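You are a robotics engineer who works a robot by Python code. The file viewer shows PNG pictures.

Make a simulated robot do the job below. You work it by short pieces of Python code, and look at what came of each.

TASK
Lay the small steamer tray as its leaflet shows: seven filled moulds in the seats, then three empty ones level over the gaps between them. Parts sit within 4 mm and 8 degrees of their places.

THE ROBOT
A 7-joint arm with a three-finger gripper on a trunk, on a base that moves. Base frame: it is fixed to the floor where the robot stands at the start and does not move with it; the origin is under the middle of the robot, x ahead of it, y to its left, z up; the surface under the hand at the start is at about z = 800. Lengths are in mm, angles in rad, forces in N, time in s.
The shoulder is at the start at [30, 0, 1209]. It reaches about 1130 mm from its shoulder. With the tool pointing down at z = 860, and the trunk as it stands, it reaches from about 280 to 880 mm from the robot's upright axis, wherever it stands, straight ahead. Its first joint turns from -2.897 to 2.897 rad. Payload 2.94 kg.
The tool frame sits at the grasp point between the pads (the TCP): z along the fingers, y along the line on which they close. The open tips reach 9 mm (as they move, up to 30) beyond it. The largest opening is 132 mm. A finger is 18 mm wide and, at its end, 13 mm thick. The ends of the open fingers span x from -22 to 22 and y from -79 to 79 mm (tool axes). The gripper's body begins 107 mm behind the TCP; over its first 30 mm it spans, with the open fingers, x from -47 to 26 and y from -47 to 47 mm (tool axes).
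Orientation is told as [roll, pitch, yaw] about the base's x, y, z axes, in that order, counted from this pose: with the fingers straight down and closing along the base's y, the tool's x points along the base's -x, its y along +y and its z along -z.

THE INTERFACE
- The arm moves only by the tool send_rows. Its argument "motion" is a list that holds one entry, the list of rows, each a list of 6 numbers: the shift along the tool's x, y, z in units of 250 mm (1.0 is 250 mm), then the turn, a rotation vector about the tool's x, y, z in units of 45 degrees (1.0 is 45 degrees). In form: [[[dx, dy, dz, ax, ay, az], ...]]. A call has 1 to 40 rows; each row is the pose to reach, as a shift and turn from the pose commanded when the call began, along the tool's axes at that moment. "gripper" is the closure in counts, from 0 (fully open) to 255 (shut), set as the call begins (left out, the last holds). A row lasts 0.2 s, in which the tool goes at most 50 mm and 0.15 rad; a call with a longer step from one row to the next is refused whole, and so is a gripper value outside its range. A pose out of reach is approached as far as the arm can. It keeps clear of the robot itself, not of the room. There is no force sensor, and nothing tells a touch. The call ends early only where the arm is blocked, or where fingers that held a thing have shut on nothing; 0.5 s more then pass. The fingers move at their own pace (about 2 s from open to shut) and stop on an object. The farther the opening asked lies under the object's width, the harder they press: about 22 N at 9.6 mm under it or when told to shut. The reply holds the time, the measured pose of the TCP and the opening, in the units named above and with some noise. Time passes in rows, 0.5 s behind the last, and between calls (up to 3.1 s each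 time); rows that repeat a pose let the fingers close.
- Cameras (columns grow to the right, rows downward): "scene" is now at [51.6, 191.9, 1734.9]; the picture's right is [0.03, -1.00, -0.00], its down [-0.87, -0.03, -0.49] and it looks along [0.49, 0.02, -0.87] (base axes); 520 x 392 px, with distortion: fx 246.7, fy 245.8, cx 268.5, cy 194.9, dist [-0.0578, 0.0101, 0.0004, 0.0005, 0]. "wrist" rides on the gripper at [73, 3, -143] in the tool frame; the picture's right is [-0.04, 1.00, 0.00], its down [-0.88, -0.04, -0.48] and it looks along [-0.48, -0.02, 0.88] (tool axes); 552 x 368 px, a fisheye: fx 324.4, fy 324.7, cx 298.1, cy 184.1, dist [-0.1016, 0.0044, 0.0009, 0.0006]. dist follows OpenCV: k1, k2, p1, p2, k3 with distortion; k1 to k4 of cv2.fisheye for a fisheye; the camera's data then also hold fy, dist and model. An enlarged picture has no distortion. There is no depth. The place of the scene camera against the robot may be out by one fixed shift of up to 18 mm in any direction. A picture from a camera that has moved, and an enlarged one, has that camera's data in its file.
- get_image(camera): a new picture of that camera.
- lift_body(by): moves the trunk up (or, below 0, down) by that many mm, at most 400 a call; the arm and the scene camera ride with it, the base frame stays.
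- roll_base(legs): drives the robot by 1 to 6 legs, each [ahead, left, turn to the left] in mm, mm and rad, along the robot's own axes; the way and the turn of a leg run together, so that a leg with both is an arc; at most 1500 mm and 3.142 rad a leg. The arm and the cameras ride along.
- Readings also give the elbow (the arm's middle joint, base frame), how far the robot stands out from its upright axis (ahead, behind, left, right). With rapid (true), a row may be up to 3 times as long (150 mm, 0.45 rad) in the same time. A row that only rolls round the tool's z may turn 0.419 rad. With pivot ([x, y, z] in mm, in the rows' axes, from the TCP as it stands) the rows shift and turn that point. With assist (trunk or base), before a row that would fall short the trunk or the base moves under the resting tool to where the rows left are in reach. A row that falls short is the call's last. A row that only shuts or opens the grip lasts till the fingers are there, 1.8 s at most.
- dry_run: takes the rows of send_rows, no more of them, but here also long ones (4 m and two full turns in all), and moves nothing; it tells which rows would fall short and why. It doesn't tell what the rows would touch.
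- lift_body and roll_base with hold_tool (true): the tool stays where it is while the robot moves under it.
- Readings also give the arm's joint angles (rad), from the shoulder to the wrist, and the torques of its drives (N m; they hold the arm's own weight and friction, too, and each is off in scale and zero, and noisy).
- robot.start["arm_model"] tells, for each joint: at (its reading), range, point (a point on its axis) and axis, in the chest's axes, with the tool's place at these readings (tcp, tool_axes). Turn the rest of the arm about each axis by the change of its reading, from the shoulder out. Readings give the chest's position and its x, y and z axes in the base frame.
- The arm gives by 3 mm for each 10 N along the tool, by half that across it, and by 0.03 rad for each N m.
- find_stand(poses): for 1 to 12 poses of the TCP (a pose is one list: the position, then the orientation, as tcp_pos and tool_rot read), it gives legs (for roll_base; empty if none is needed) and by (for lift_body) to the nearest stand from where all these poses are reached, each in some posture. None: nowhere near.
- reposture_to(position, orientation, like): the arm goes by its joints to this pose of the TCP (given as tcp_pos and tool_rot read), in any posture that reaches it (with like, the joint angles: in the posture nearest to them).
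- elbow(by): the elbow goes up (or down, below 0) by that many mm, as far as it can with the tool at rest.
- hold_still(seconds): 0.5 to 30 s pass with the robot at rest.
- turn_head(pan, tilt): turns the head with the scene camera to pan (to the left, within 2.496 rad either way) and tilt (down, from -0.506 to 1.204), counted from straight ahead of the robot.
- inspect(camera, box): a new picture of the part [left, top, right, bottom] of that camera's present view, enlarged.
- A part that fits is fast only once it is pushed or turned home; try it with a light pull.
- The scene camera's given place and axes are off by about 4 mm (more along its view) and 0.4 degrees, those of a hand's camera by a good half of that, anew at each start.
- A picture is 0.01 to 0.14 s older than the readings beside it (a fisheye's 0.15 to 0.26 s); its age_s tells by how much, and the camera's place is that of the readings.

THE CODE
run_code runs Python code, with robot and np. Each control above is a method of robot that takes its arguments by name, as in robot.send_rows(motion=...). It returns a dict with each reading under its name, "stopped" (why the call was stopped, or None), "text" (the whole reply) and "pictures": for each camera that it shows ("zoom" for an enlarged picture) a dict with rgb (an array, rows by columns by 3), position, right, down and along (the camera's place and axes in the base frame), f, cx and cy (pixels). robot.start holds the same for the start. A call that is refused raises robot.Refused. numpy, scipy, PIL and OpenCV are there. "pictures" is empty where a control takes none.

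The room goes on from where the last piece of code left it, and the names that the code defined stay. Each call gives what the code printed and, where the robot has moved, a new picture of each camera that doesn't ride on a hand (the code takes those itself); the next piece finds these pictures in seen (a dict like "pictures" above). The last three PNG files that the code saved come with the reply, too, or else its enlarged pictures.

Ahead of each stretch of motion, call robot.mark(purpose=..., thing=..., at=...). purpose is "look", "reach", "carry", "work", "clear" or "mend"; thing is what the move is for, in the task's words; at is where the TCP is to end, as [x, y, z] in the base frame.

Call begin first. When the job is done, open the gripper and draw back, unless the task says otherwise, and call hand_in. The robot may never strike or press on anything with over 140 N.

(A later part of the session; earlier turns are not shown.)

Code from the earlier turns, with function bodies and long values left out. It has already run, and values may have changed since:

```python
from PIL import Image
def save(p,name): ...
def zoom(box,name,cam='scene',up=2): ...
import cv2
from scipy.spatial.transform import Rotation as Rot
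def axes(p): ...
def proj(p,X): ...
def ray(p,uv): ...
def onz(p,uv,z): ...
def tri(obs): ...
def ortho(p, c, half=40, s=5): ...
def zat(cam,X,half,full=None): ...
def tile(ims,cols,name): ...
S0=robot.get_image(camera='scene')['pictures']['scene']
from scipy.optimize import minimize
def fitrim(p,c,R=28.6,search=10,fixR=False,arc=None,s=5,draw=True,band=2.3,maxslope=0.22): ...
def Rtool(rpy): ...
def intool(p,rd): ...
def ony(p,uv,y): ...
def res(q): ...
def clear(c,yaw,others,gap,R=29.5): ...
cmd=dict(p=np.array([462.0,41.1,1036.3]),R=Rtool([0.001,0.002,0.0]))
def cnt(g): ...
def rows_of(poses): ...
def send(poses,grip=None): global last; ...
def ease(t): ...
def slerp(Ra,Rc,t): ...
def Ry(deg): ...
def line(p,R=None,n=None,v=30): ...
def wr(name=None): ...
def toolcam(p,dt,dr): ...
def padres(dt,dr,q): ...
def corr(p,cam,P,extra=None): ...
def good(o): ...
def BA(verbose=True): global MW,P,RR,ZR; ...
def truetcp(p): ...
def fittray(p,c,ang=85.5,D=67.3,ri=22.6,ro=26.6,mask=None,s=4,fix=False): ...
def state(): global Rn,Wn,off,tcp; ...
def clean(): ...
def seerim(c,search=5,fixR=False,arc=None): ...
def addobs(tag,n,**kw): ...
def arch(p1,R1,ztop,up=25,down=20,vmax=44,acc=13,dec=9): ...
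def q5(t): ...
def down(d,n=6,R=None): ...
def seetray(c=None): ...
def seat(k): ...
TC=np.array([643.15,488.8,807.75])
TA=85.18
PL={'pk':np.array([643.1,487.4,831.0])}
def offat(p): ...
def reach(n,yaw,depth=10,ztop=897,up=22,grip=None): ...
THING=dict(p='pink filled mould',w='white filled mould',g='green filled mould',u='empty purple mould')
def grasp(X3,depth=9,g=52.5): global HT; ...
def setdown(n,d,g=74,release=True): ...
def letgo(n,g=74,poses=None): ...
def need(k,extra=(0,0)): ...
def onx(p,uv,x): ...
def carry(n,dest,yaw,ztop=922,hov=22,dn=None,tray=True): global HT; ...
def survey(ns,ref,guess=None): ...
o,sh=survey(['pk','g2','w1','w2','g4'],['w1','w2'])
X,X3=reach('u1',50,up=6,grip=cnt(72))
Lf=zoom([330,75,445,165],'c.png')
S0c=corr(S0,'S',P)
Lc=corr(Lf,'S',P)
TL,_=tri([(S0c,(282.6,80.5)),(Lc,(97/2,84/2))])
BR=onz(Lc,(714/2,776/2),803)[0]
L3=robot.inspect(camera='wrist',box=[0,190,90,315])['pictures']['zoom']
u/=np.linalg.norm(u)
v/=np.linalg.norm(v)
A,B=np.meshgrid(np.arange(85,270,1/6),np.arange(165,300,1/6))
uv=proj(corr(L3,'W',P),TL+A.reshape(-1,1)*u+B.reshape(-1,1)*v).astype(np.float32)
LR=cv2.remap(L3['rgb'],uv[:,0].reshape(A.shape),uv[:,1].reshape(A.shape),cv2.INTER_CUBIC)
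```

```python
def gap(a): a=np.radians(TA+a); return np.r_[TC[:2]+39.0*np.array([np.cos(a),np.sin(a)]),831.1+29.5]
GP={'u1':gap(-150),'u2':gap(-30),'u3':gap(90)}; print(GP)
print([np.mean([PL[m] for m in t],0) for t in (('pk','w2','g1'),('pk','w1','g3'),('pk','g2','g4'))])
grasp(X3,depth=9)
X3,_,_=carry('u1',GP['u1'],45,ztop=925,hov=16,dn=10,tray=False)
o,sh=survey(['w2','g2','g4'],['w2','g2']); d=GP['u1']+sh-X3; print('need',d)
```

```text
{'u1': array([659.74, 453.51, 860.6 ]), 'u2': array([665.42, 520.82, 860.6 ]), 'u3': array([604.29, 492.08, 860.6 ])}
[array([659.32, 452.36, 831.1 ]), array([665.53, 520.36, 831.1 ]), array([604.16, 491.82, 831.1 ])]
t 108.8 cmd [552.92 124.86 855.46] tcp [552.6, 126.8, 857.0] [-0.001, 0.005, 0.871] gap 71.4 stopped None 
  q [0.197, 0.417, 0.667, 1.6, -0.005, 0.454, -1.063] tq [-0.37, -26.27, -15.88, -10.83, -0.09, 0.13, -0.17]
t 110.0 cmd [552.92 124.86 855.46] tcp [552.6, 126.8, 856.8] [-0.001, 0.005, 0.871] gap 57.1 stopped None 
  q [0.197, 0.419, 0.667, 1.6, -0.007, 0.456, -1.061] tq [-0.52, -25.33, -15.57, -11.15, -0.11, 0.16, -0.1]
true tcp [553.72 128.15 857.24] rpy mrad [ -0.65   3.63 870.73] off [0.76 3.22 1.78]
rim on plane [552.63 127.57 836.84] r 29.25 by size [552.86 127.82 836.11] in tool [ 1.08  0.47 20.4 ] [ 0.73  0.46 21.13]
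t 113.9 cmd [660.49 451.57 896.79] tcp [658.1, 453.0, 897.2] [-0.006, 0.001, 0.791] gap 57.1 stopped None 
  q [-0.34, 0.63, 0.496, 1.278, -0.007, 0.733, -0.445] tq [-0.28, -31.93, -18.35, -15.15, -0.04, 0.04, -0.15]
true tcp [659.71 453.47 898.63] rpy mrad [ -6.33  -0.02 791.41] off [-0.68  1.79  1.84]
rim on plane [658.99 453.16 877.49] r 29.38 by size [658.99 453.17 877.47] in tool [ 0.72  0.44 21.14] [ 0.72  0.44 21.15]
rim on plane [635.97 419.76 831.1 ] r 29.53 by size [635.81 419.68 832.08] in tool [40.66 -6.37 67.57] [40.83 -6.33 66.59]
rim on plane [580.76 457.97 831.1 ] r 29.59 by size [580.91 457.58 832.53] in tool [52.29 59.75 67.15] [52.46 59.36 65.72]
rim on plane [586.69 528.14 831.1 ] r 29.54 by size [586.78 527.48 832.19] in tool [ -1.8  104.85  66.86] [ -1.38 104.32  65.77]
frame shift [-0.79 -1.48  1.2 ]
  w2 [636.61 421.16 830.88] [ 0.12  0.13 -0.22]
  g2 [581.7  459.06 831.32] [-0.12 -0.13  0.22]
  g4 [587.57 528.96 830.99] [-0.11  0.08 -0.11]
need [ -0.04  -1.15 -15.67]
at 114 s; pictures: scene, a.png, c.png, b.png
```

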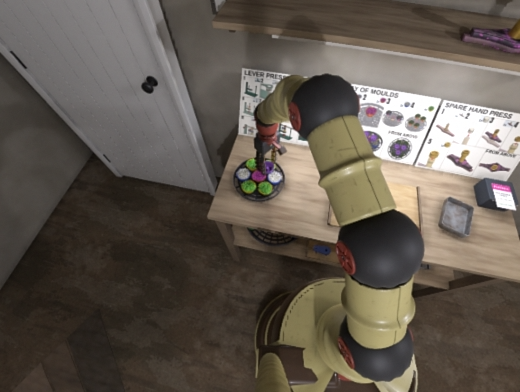

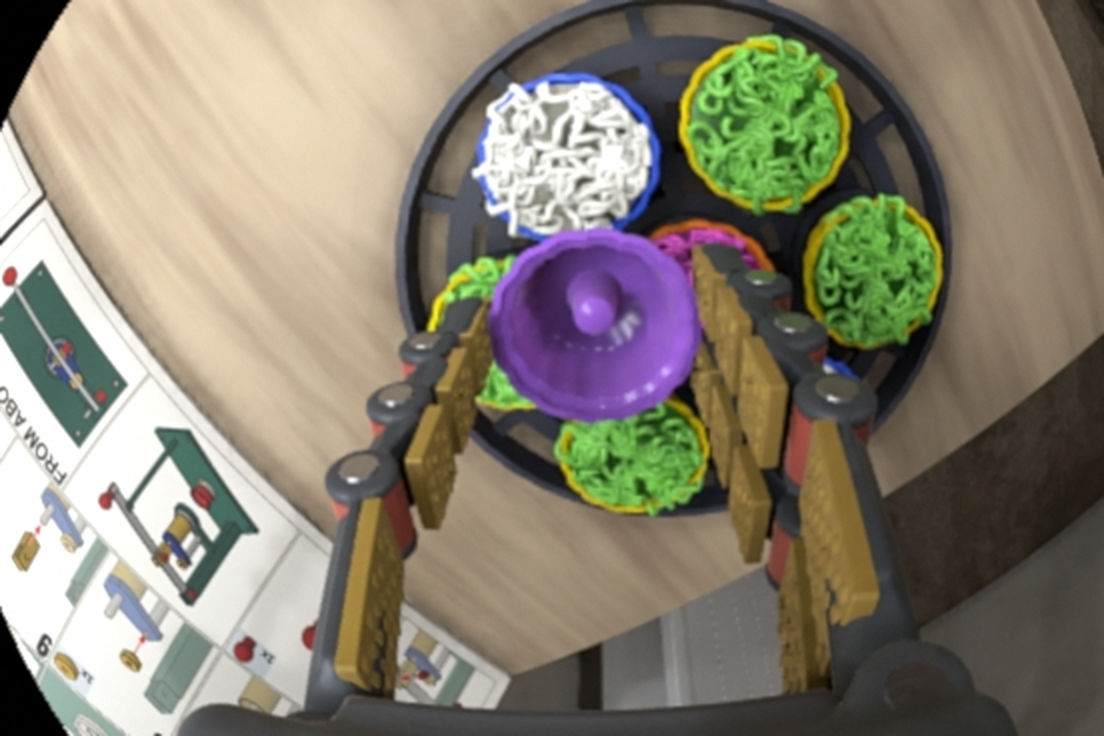

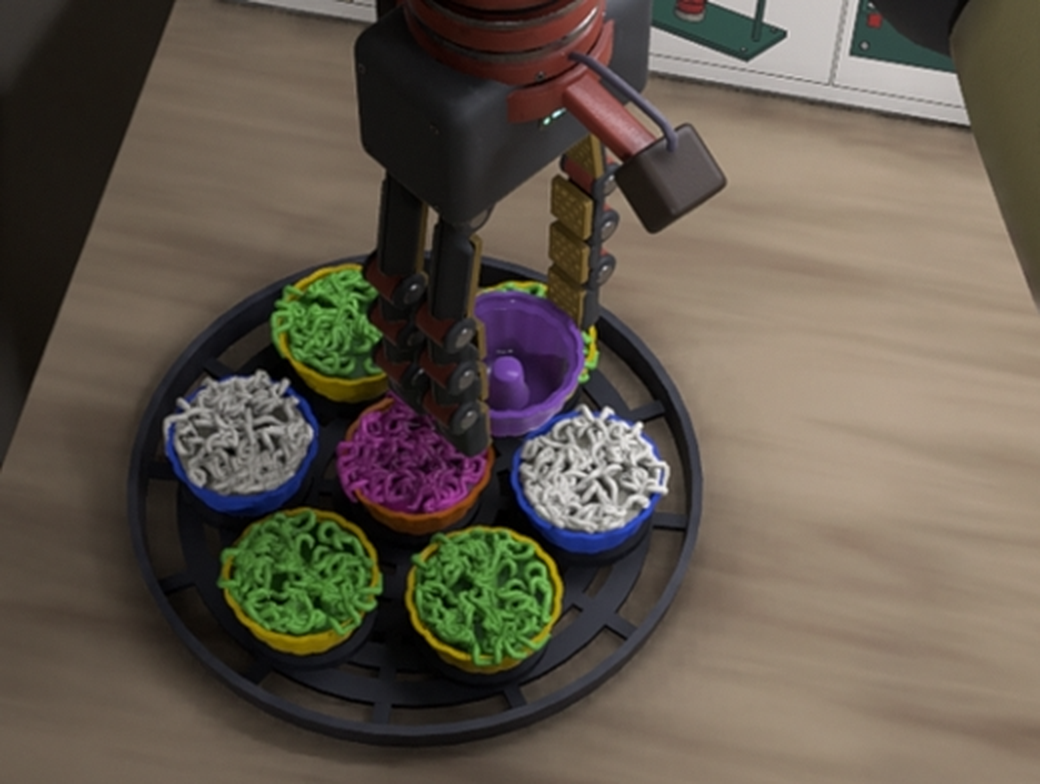

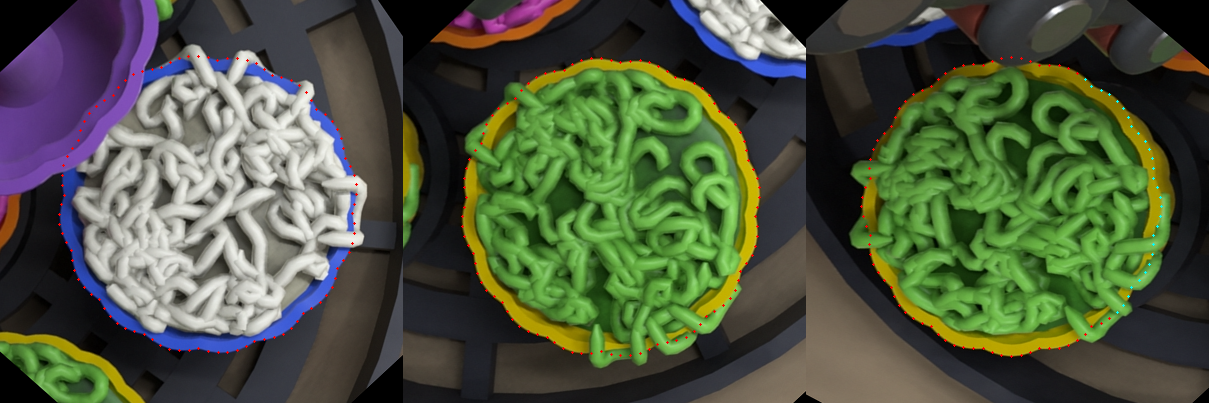

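```python
def fit3d(c,name=None,cam='wrist'):
    """rim as a tilted circle, from the silhouette of a purple mould"""
    p=corr(zat('wrist',c,46,corr(Wn,'W',P)),'W',P); X,r,im=fitrim(p,c,R=RR,search=4); o=p['position']; X=o+(X-o)*RR/r
    f=cv2.GaussianBlur(cv2.cvtColor(p['rgb'],cv2.COLOR_RGB2LAB).astype(np.float32)*np.float32([0.6,1,1]),(0,0),1.4)
    th=np.linspace(0,2*np.pi,384,endpoint=False)
    def pts(q,d):
        rr=RR+d+1.1*(np.abs(np.cos(8*(th-q[5]/10)))-0.637); x,y=rr*np.cos(th),rr*np.sin(th)
        return proj(p,X+q[:3]+Rot.from_rotvec(np.radians([q[3],q[4],0])).apply(np.c_[x,y,0*x])).astype(np.float32)
    def sc(q):
        a,b=pts(q,.35),pts(q,-.35); g=np.linalg.norm(cv2.remap(f,a[None,:,0],a[None,:,1],1)-cv2.remap(f,b[None,:,0],b[None,:,1],1),axis=2); return -np.sqrt(g+1).mean()
    rs=[minimize(sc,q0,method='Nelder-Mead',options=dict(initial_simplex=np.vstack([q0,q0+np.diag([.3,.3,.5,1,1,.3])]),xatol=.01,fatol=1e-4)) for q0 in [np.array([0,0,0,0,0,ph*10.]) for ph in np.arange(4)*np.pi/32]]
    q=min(rs,key=lambda r:r.fun).x; print('3d rim',X+q[:3],'tilt deg',q[3:5]); return X+q[:3],q[3:5]
fit3d(tcp+Rn@HT)
setdown('u1',[-0.1,-0.7,-15.4],release=False)
o,sh=survey(['w2','g2','g4','u1'],['g4','g2'],{'u1':tcp+Rn@HT}); print(o['u1']-GP['u1']); fit3d(tcp+Rn@HT)
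wr('a.png'); zoom([225,135,312,205],'c.png');
```

```text
3d rim [659.04 453.17 877.15] tilt deg [ 0.73 -0.39]
t 115.1 cmd [660.39 450.87 881.39] tcp [658.8, 453.3, 885.6] [-0.006, 0.001, 0.791] gap 57.1 stopped None 
  q [-0.34, 0.649, 0.503, 1.269, -0.007, 0.714, -0.445] tq [-0.17, -31.05, -18.51, -15.39, -0.06, 0.24, -0.15]
true tcp [661.13 452.57 884.69] rpy mrad [ -6.7    1.84 790.12] off [0.81 1.56 3.3 ]
rim on plane [637.23 420.15 831.1 ] r 29.49 by size [637.11 420.08 831.81] in tool [39.75 -5.48 53.7 ] [39.89 -5.44 53.  ]
rim on plane [582.18 458.27 831.1 ] r 29.53 by size [582.29 457.99 832.07] in tool [51.41 60.46 53.28] [51.54 60.17 52.32]
rim on plane [588.16 528.3  831.1 ] r 29.44 by size [588.19 528.05 831.48] in tool [ -2.55 105.5   52.88] [ -2.39 105.29  52.5 ]
rim on plane [660.38 452.25 863.54] r 29.39 by size [660.37 452.24 863.58] in tool [ 0.71  0.45 21.15] [ 0.72  0.45 21.11]
frame shift [ 0.49 -1.02  0.68]
  w2 [636.62 421.1  831.13] [0.13 0.07 0.03]
  g2 [581.8  459.01 831.39] [-0.02 -0.19  0.29]
  g4 [587.7  529.07 830.81] [ 0.02  0.19 -0.29]
  u1 [659.88 453.26 862.9 ] 
[ 0.14 -0.24  2.3 ]
3d rim [660.41 452.25 863.3 ] tilt deg [ 0.48 -0.44]
at 115 s; pictures: scene, b.png, a.png, c.png
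```

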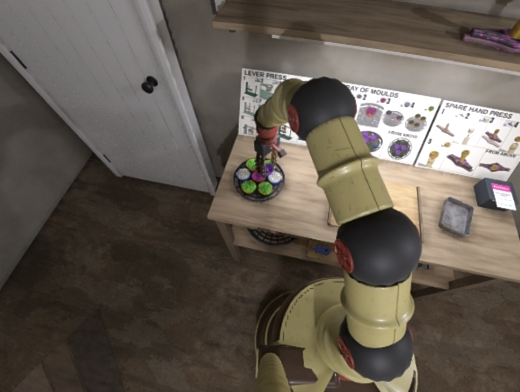

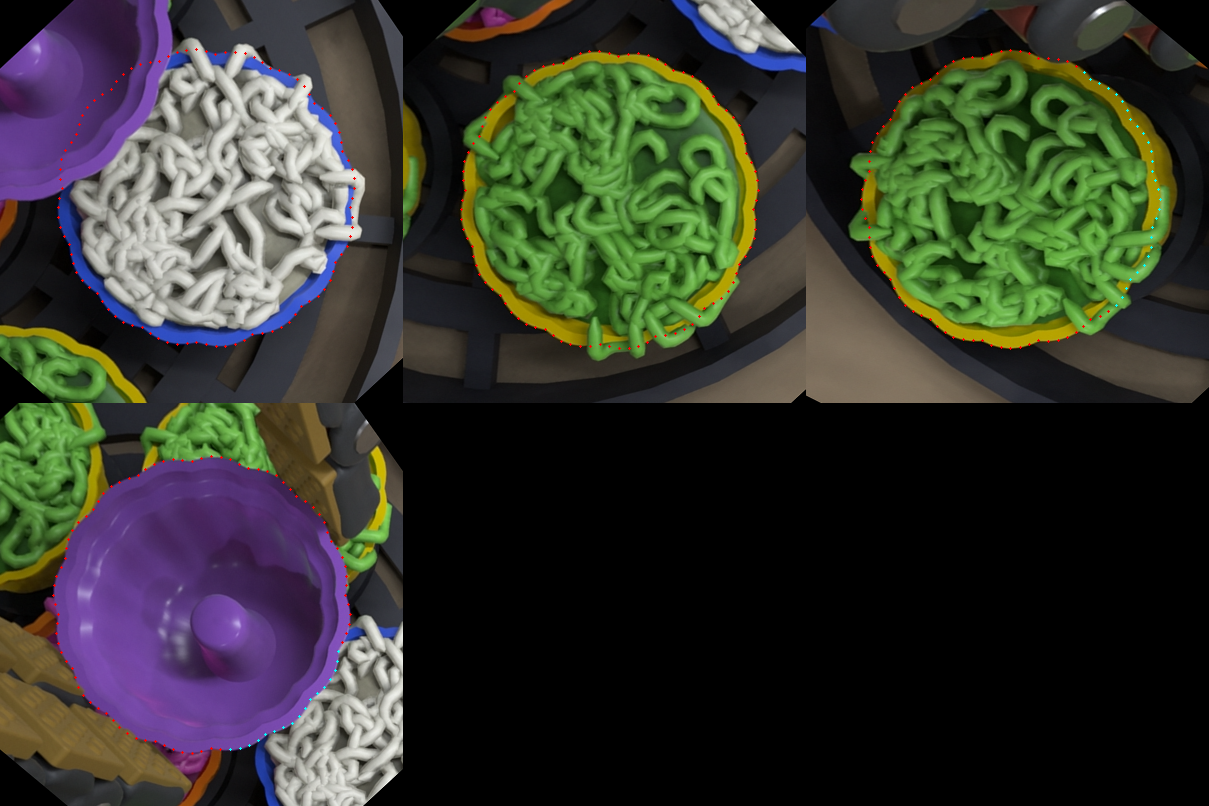

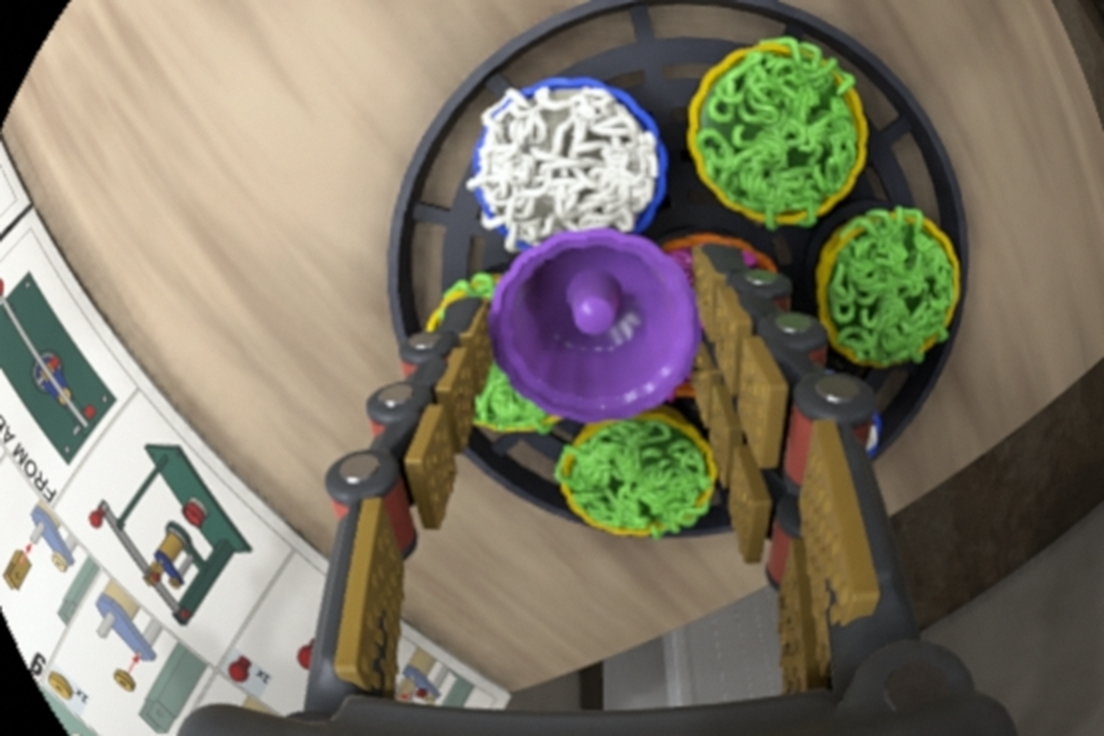

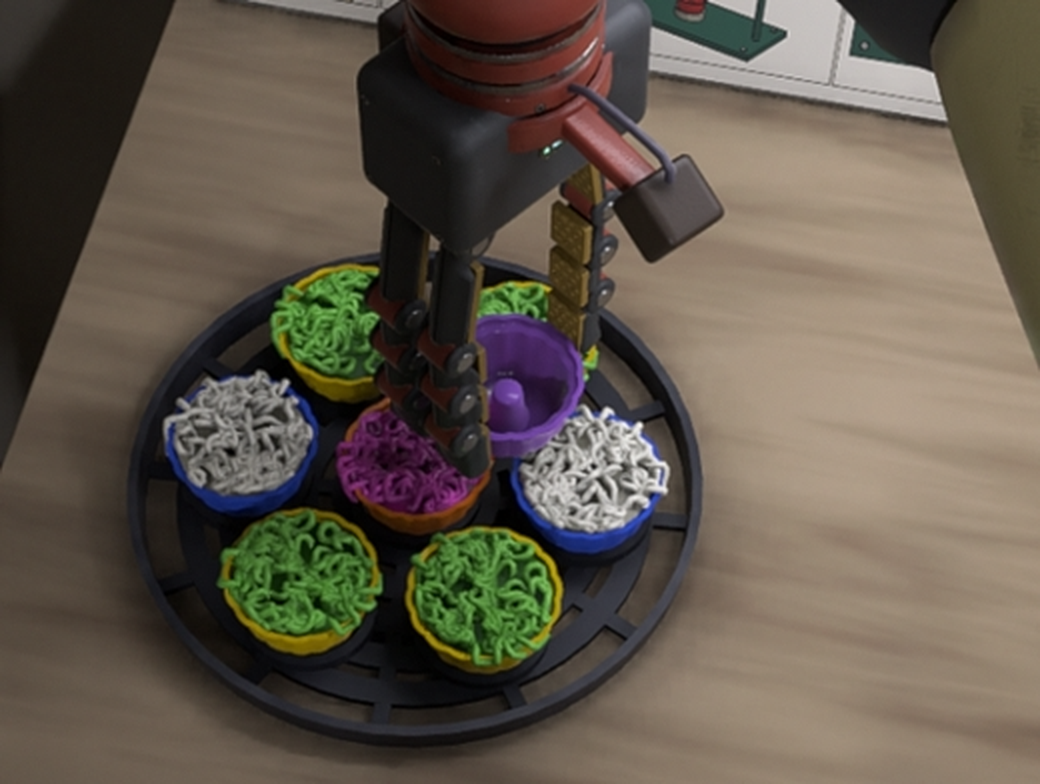

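```python
send([(cmd['p']+[0,0,-1.7],cmd['R'])]); state()
o,sh=survey(['w2','g2','g4','u1'],['g4','g2'],{'u1':tcp+Rn@HT}); print(o['u1']-GP['u1'])
robot.mark(purpose='clear',thing=THING['u'],at=list(map(float,cmd['p']+[0,0,30])))
send([(cmd['p'],cmd['R'])],cnt(72)); state()
o,sh=survey(['w2','g2','g4','u1'],['g4','g2'],{'u1':tcp+Rn@HT}); print(o['u1']-GP['u1']); fit3d(o['u1']+sh); PL['u1']=o['u1']
wr('a.png'); zoom([225,135,312,205],'c.png');
```

```text
t 115.5 cmd [660.39 450.87 879.69] tcp [660.2, 451.5, 882.4] [-0.004, 0.001, 0.791] gap 57.1 stopped None 
  q [-0.339, 0.653, 0.501, 1.267, -0.007, 0.714, -0.447] tq [-0.12, -29.61, -17.25, -14.64, -0.03, -0.05, -0.12]
true tcp [660.3  452.33 883.04] rpy mrad [ -5.93   1.16 790.39] off [-0.01  1.35  3.35]
rim on plane [636.19 419.96 831.1 ] r 29.37 by size [636.21 419.97 830.97] in tool [39.91 -5.33 52.02] [39.89 -5.34 52.14]
rim on plane [581.31 458.07 831.1 ] r 29.48 by size [581.38 457.9  831.68] in tool [51.44 60.48 51.64] [51.52 60.31 51.06]
rim on plane [587.25 527.81 831.1 ] r 29.36 by size [587.24 527.92 830.94] in tool [ -2.31 105.33  51.31] [ -2.37 105.41  51.47]
rim on plane [659.55 452.02 861.89] r 29.4 by size [659.52 451.99 861.98] in tool [ 0.73  0.45 21.15] [ 0.77  0.45 21.06]
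frame shift [-0.44 -1.13  0.21]
  w2 [636.65 421.1  830.77] [ 0.16  0.07 -0.33]
  g2 [581.82 459.02 831.47] [-0.   -0.17  0.37]
  g4 [587.68 529.05 830.73] [ 0.    0.17 -0.37]
  u1 [659.96 453.12 861.77] 
[ 0.21 -0.38  1.17]
t 116.5 cmd [660.39 450.87 879.69] tcp [659.3, 451.2, 880.4] [-0.003, 0.003, 0.782] gap 71.8 stopped None 
  q [-0.339, 0.653, 0.503, 1.267, -0.007, 0.712, -0.436] tq [-0.74, -31.49, -18.3, -15.22, -0.12, 0.13, -0.09]
true tcp [659.01 452.44 881.01] rpy mrad [ -4.97   4.26 781.72] off [-1.36  1.42  1.32]
rim on plane [634.35 420.12 831.1 ] r 29.48 by size [634.24 420.06 831.73] in tool [40.07 -5.32 50.11] [40.19 -5.29 49.48]
rim on plane [579.22 458.39 831.1 ] r 29.6 by size [579.39 457.99 832.44] in tool [52.22 60.68 49.83] [52.4  60.28 48.5 ]
rim on plane [585.18 528.41 831.1 ] r 29.45 by size [585.21 528.14 831.5 ] in tool [ -1.33 106.18  49.38] [ -1.17 105.96  48.98]
rim on plane [658.84 452.85 859.86] r 29.86 by size [657.94 452.04 862.43] in tool [-0.26  0.52 21.15] [ 0.97  0.56 18.58]
frame shift [-2.45 -0.97  0.87]
  w2 [636.69 421.03 830.86] [ 0.2  -0.01 -0.24]
  g2 [581.84 458.96 831.57] [ 0.02 -0.23  0.47]
  g4 [587.66 529.11 830.63] [-0.02  0.23 -0.47]
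  u1 [660.39 453.01 861.56] 
[ 0.64 -0.5   0.96]
3d rim [657.97 452.03 862.37] tilt deg [0.39 0.11]
at 117 s; pictures: scene, b.png, a.png, c.png
```

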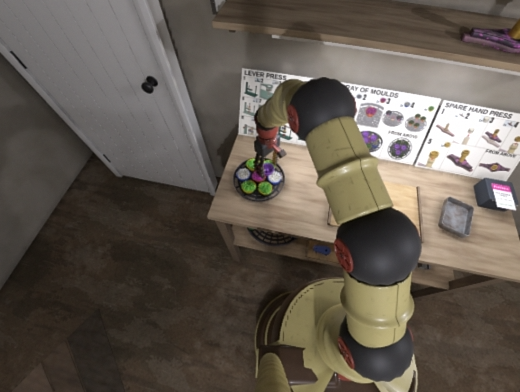

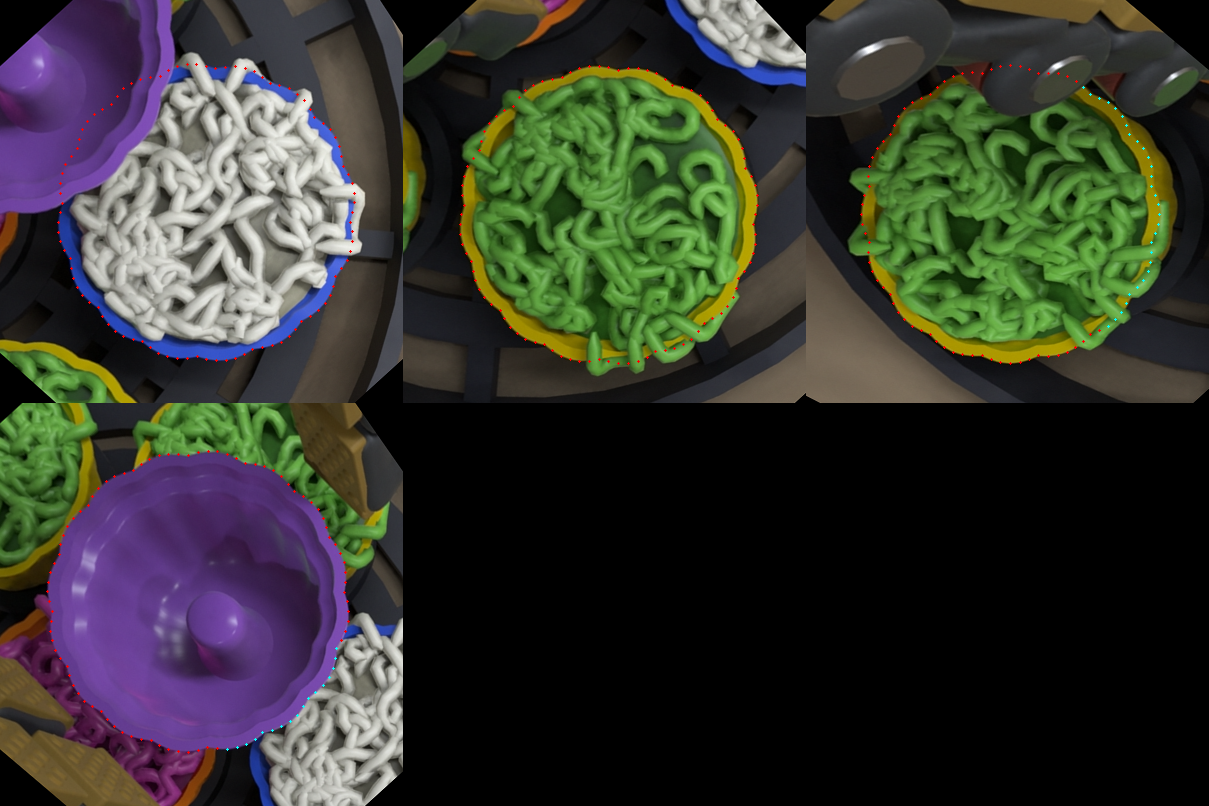

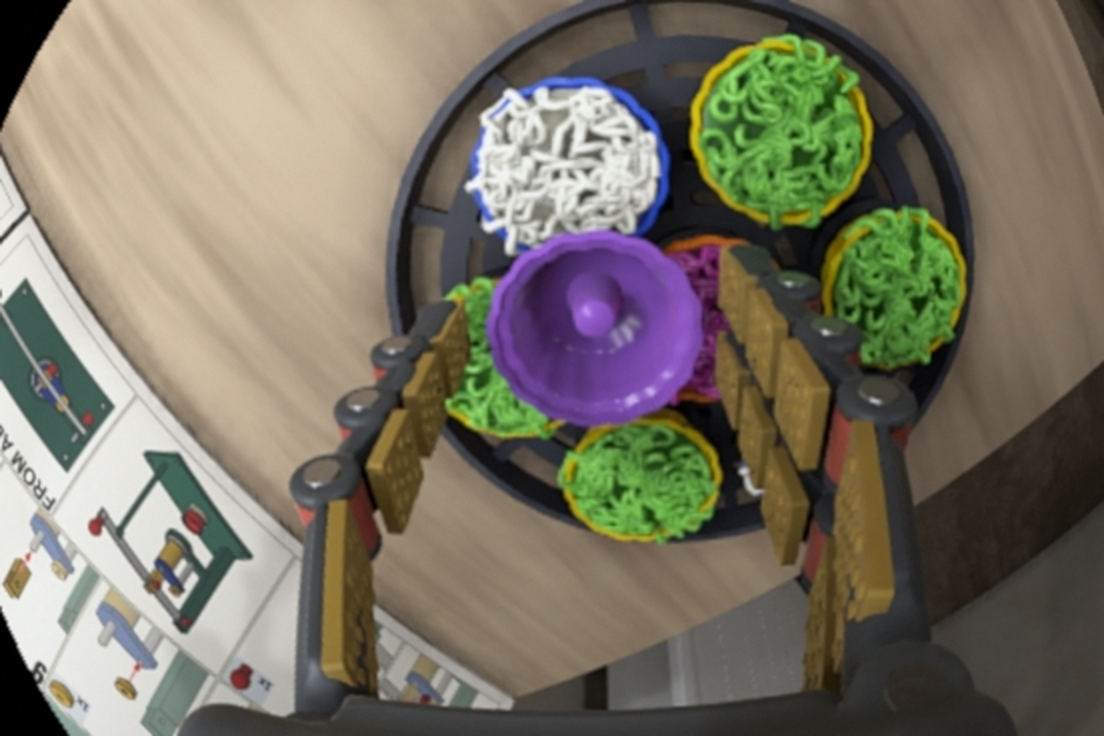

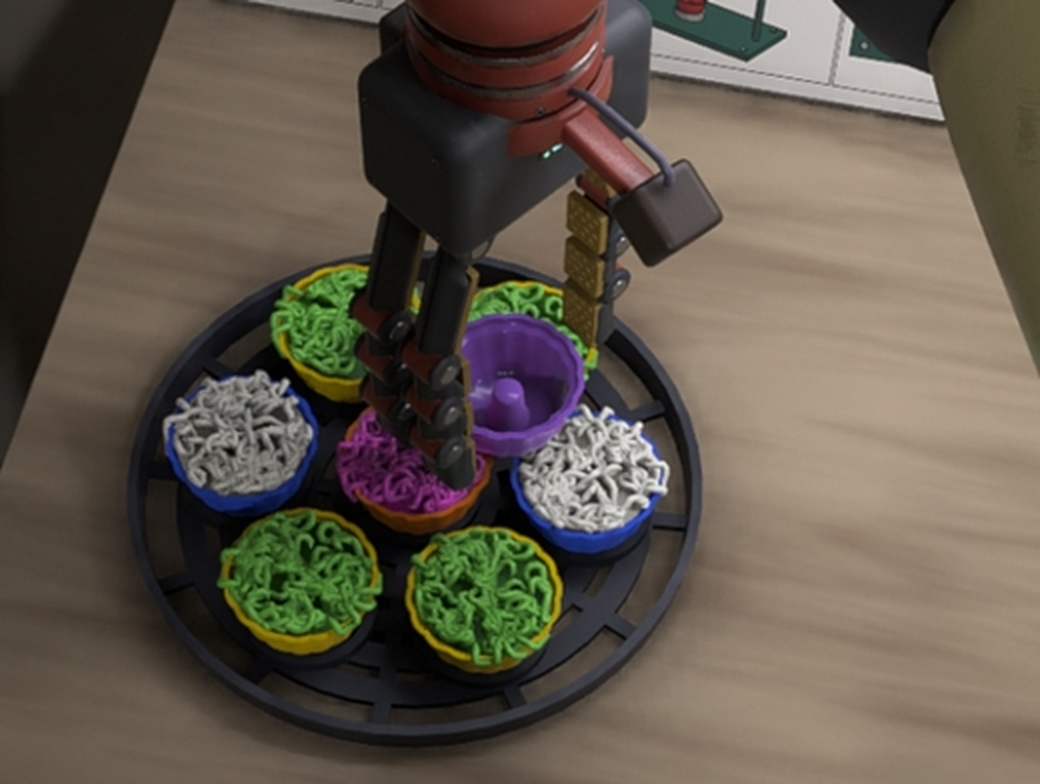

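```python
for n in GP: GP[n][2]=861.9
ys=np.arange(30,91,10); print(ys,[round(clear(GP['u2'],np.radians(y),[PL['u1']],72,29.8),1) for y in ys])
ys=np.arange(-10,21,5); print(ys,[round(clear(GP['u3'],np.radians(y),[PL['u1'],GP['u2']],72,29.8),1) for y in ys])
X,X3=reach('u2',50,ztop=918,up=22)
```

```text
[30 40 50 60 70 80 90] [np.float64(0.3), np.float64(8.6), np.float64(16.4), np.float64(22.8), np.float64(29.3), np.float64(32.8), np.float64(25.5)]
[-10  -5   0   5  10  15  20] [np.float64(3.4), np.float64(6.7), np.float64(10.0), np.float64(13.5), np.float64(9.7), np.float64(5.4), np.float64(1.3)]
t 121.0 cmd [564.79  44.3  879.86] tcp [563.4, 46.4, 880.7] [-0.001, -0.002, 0.87] gap 71.8 stopped None 
  q [0.337, 0.433, 0.628, 1.534, 0.003, 0.541, -1.208] tq [-1.1, -27.26, -16.52, -12.22, -0.04, 0.22, -0.08]
true tcp [563.94  46.4  881.46] rpy mrad [ -1.49  -2.06 868.72] off [-0.79  2.12  1.6 ]
rim on plane [564.9   47.04 834.94] r 29.58 by size [564.54  46.66 836.19] in tool [-1.01 -0.24 46.52] [-0.49 -0.22 45.27]
from expected [-0.35  1.14  0.25]
at 121 s; pictures: scene, b.png, a.png
```

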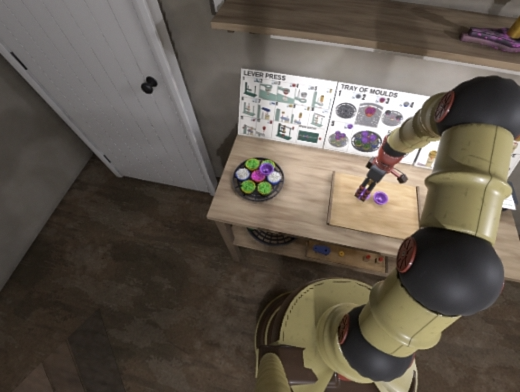

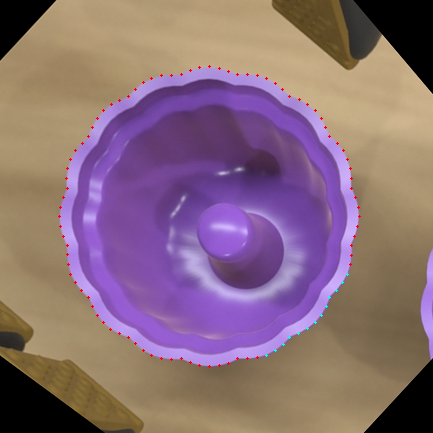

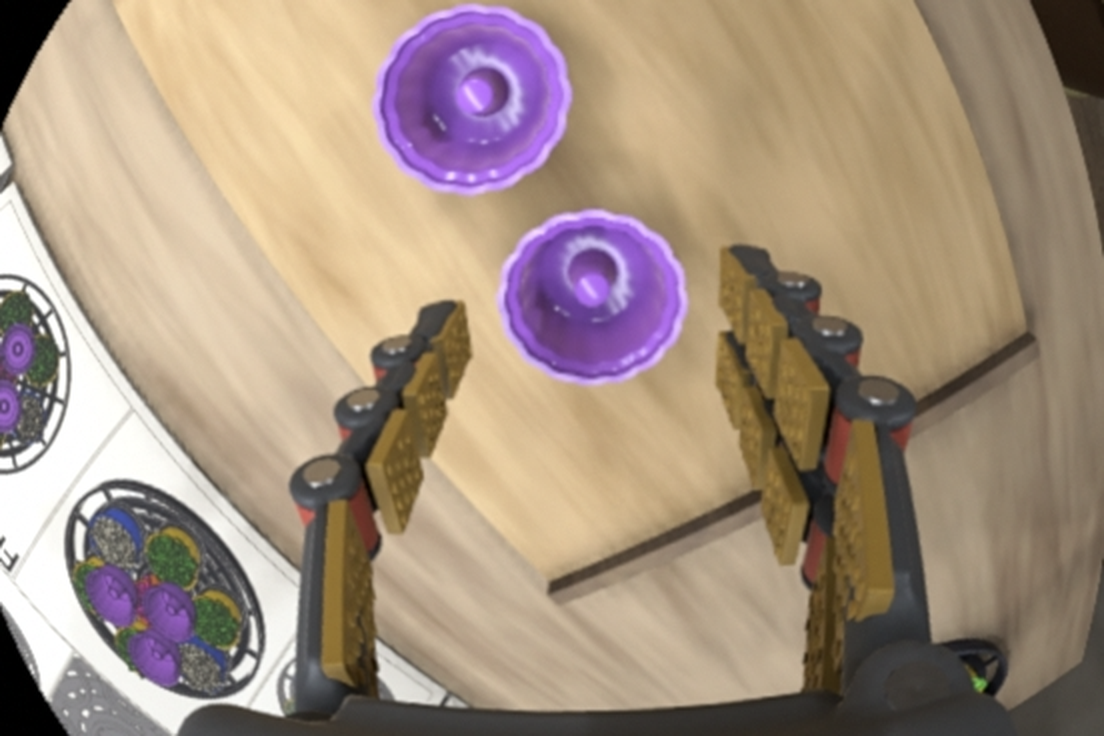

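```python
grasp(X3,depth=9)
X3,_,_=carry('u2',GP['u2'],50,ztop=946,hov=16,dn=22,tray=False)
o,sh=survey(['w2','g2','g4','u1'],['g4','g2']); d=GP['u2']+sh-X3; print('need',d); fit3d(X3);
```

```text
t 122.5 cmd [565.07  44.3  854.99] tcp [563.9, 45.9, 856.2] [-0.001, -0.002, 0.868] gap 71.8 stopped None 
  q [0.335, 0.475, 0.644, 1.513, 0.005, 0.504, -1.208] tq [-0.81, -27.33, -16.46, -12.07, -0.15, 0.14, -0.09]
t 123.4 cmd [565.07  44.3  854.99] tcp [563.8, 46.0, 856.0] [0.001, -0.002, 0.87] gap 57.8 stopped None 
  q [0.337, 0.475, 0.644, 1.513, 0.005, 0.508, -1.208] tq [-0.48, -27.01, -16.44, -12.16, -0.08, 0.18, -0.11]
true tcp [565.28  46.34 855.91] rpy mrad [ -0.57  -1.54 867.1 ] off [0.24 2.06 0.92]
rim on plane [565.4   46.53 835.51] r 29.34 by size [565.49  46.62 835.25] in tool [-0.18  0.04 20.4 ] [-0.31  0.04 20.66]
t 128.4 cmd [665.15 518.28 897.71] tcp [664.5, 520.0, 898.6] [-0.001, 0.0, 0.87] gap 57.8 stopped None 
  q [-0.426, 0.696, 0.464, 1.183, 0.002, 0.791, -0.442] tq [-0.36, -33.29, -18.65, -15.86, -0.09, 0.07, -0.18]
true tcp [664.94 520.05 898.56] rpy mrad [  0.55   0.56 867.65] off [-0.23  1.76  0.85]
rim on plane [665.09 520.35 877.89] r 29.37 by size [665.12 520.39 877.8 ] in tool [-0.34  0.07 20.66] [-0.39  0.07 20.76]
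rim on plane [636.17 419.69 831.1 ] r 29.49 by size [636.09 419.84 831.81] in tool [ 95.12 -42.98  67.49] [ 95.05 -42.82  66.78]
rim on plane [581.12 457.85 831.1 ] r 29.49 by size [581.23 457.87 831.8 ] in tool [101.6   23.68  67.53] [101.52  23.62  66.83]
rim on plane [587.17 527.7  831.1 ] r 29.54 by size [587.3  527.38 832.16] in tool [44.41 64.24 67.52] [44.58 63.93 66.46]
rim on plane [660.04 451.62 861.56] r 29.5 by size [659.87 451.66 862.21] in tool [ 55.35 -40.53  37.01] [ 55.42 -40.37  36.35]
frame shift [-0.49 -1.41  0.88]
  w2 [636.58 421.26 830.93] [ 0.09  0.22 -0.17]
  g2 [581.72 459.29 830.92] [-0.1   0.1  -0.18]
  g4 [587.78 528.79 831.28] [ 0.1  -0.1   0.18]
  u1 [660.35 453.07 861.34] [-0.03  0.07 -0.22]
need [ -0.19  -0.98 -15.02]
3d rim [665.11 520.35 877.72] tilt deg [ 0.43 -0.12]
at 128 s; pictures: scene, a.png, c.png, b.png
```

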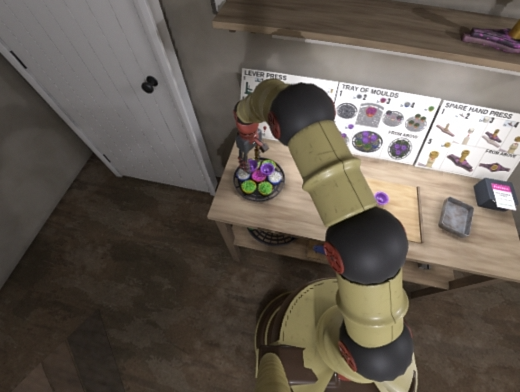

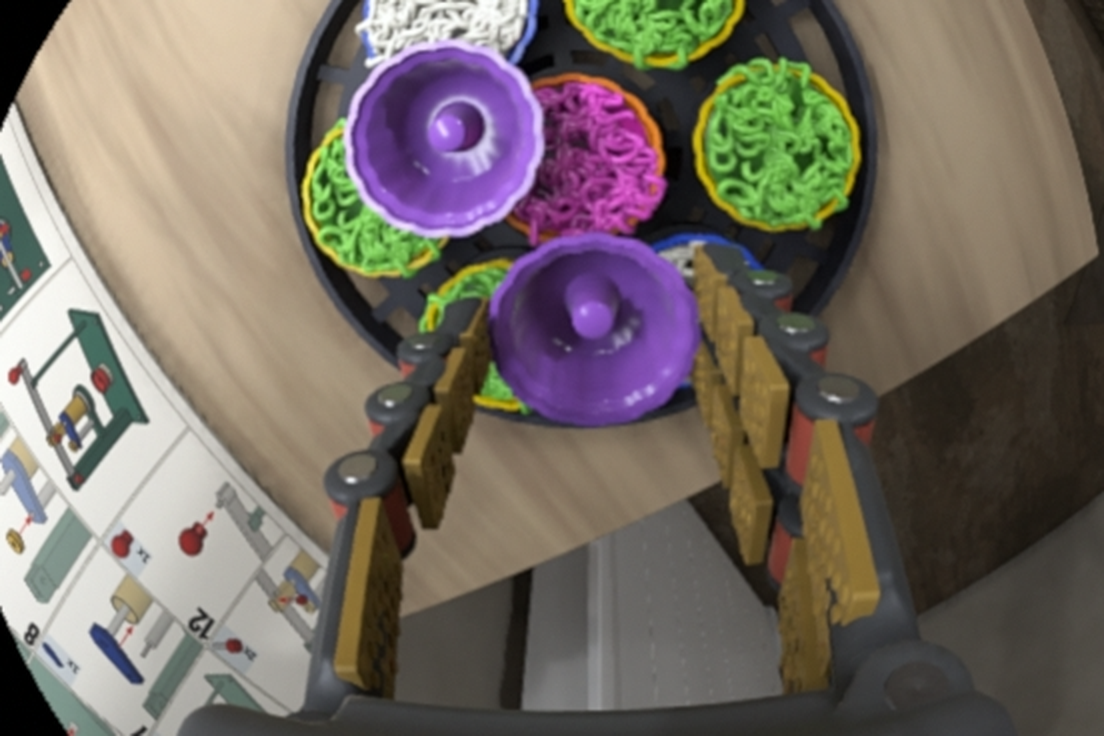

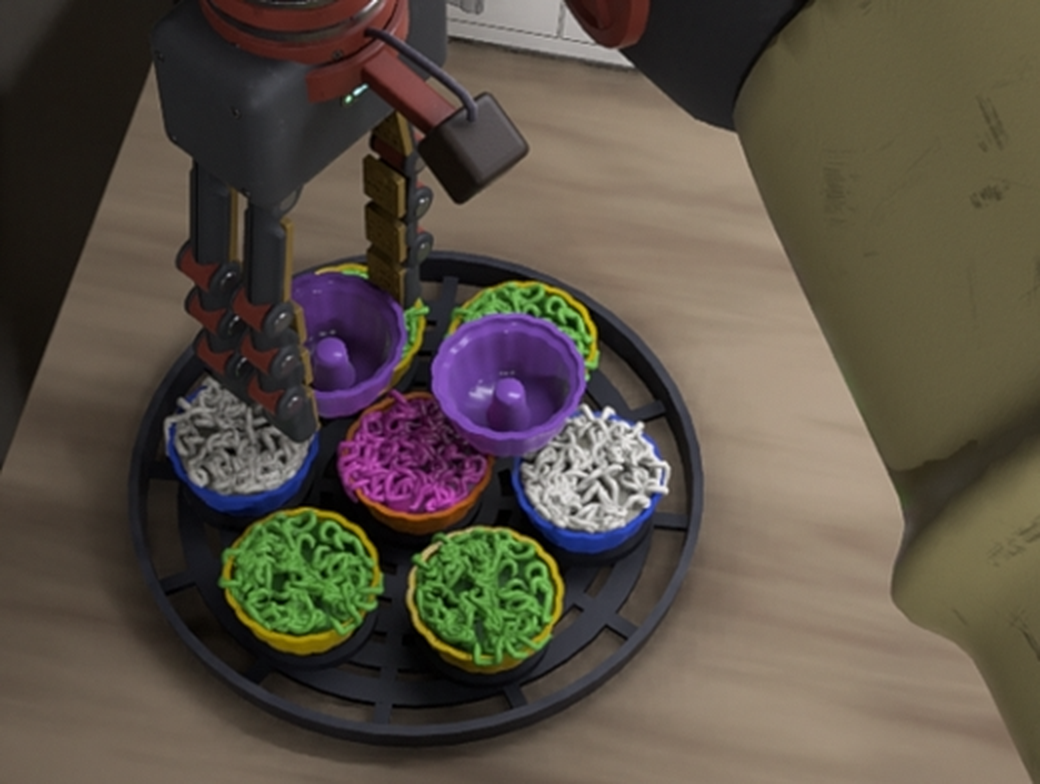

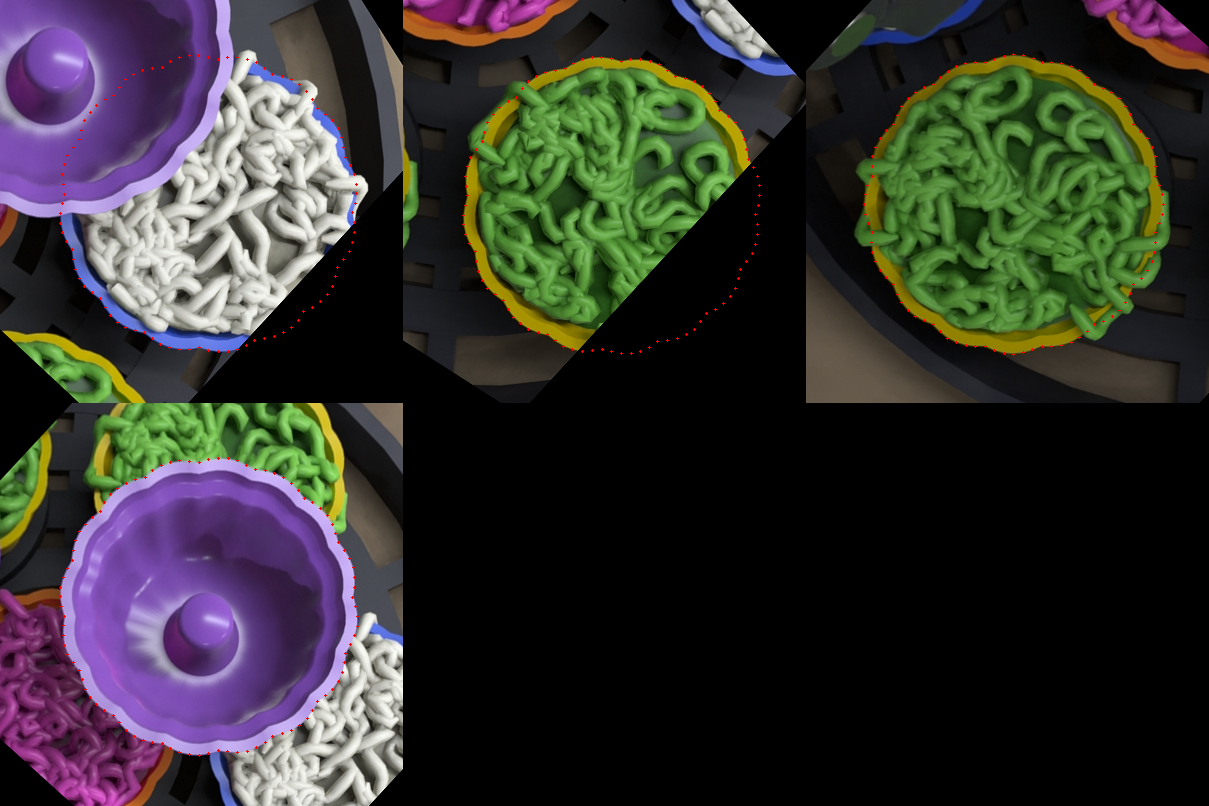

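```python
setdown('u2',[-0.1,-0.2,-14.9],release=False)
o,sh=survey(['g4','u1','u2'],['g4','u1'],{'u2':tcp+Rn@HT}); e=o['u2']-GP['u2']; print(e); assert np.linalg.norm(e[:2])<2 and abs(e[2])<2.5
robot.mark(purpose='clear',thing=THING['u'],at=list(map(float,cmd['p']+[0,0,30])))
send([(cmd['p'],cmd['R'])],cnt(72)); state()
o,sh=survey(['g4','u1','u2'],['g4','u1'],{'u2':tcp+Rn@HT}); print(o['u2']-GP['u2']); fit3d(o['u2']+sh); PL['u2']=o['u2']
wr('a.png'); zoom([225,135,312,205],'c.png');
```

```text
t 129.5 cmd [665.05 518.08 882.81] tcp [662.5, 521.4, 885.7] [-0.001, 0.0, 0.868] gap 57.8 stopped None 
  q [-0.428, 0.716, 0.471, 1.178, 0.002, 0.773, -0.442] tq [-0.04, -32.63, -19.22, -16.41, -0.14, 0.22, -0.18]
true tcp [664.68 520.01 885.05] rpy mrad [ -0.87   2.13 866.96] off [-0.38  1.88  2.24]
rim on plane [587.15 527.99 831.1 ] r 29.42 by size [587.17 527.93 831.3 ] in tool [43.98 64.33 53.99] [44.01 64.26 53.79]
rim on plane [659.79 452.13 861.56] r 29.41 by size [659.76 452.14 861.68] in tool [ 54.87 -40.18  23.64] [ 54.88 -40.15  23.52]
rim on plane [664.87 520.28 864.29] r 29.4 by size [664.84 520.25 864.37] in tool [-0.37  0.05 20.76] [-0.33  0.05 20.67]
frame shift [-0.57 -0.91  0.16]
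  g4 [587.74 528.84 831.14] [ 0.06 -0.04  0.04]
  u1 [660.33 453.05 861.52] [-0.06  0.04 -0.04]
  u2 [665.41 521.16 864.22] 
[-0.01  0.35  2.32]
t 130.5 cmd [665.05 518.08 882.81] tcp [662.8, 521.0, 885.5] [0.0, 0.003, 0.869] gap 72.0 stopped None 
  q [-0.426, 0.731, 0.436, 1.199, 0.0, 0.77, -0.442] tq [-0.61, -32.87, -18.84, -16.51, -0.07, 0.25, -0.08]
true tcp [665.03 519.77 884.84] rpy mrad [ -0.8    3.61 867.21] off [-0.06  1.61  2.03]
rim on plane [587.45 528.39 831.1 ] r 29.55 by size [587.59 528.03 832.16] in tool [43.43 64.78 53.85] [43.61 64.44 52.79]
rim on plane [660.42 452.24 861.56] r 29.56 by size [660.14 452.31 862.53] in tool [ 54.38 -40.16  23.51] [ 54.52 -39.9   22.53]
rim on plane [665.03 518.97 864.08] r 29.01 by size [665.7  519.68 862.01] in tool [ 0.53 -0.5  20.76] [-0.45 -0.56 22.83]
frame shift [-0.17 -0.77  1.02]
  g4 [587.76 528.81 831.14] [ 0.07 -0.08  0.04]
  u1 [660.31 453.09 861.52] [-0.07  0.08 -0.04]
  u2 [665.87 520.45 861.  ] 
[ 0.45 -0.37 -0.9 ]
3d rim [665.7  519.65 862.02] tilt deg [0.36 0.1 ]
at 131 s; pictures: scene, b.png, a.png, c.png
```

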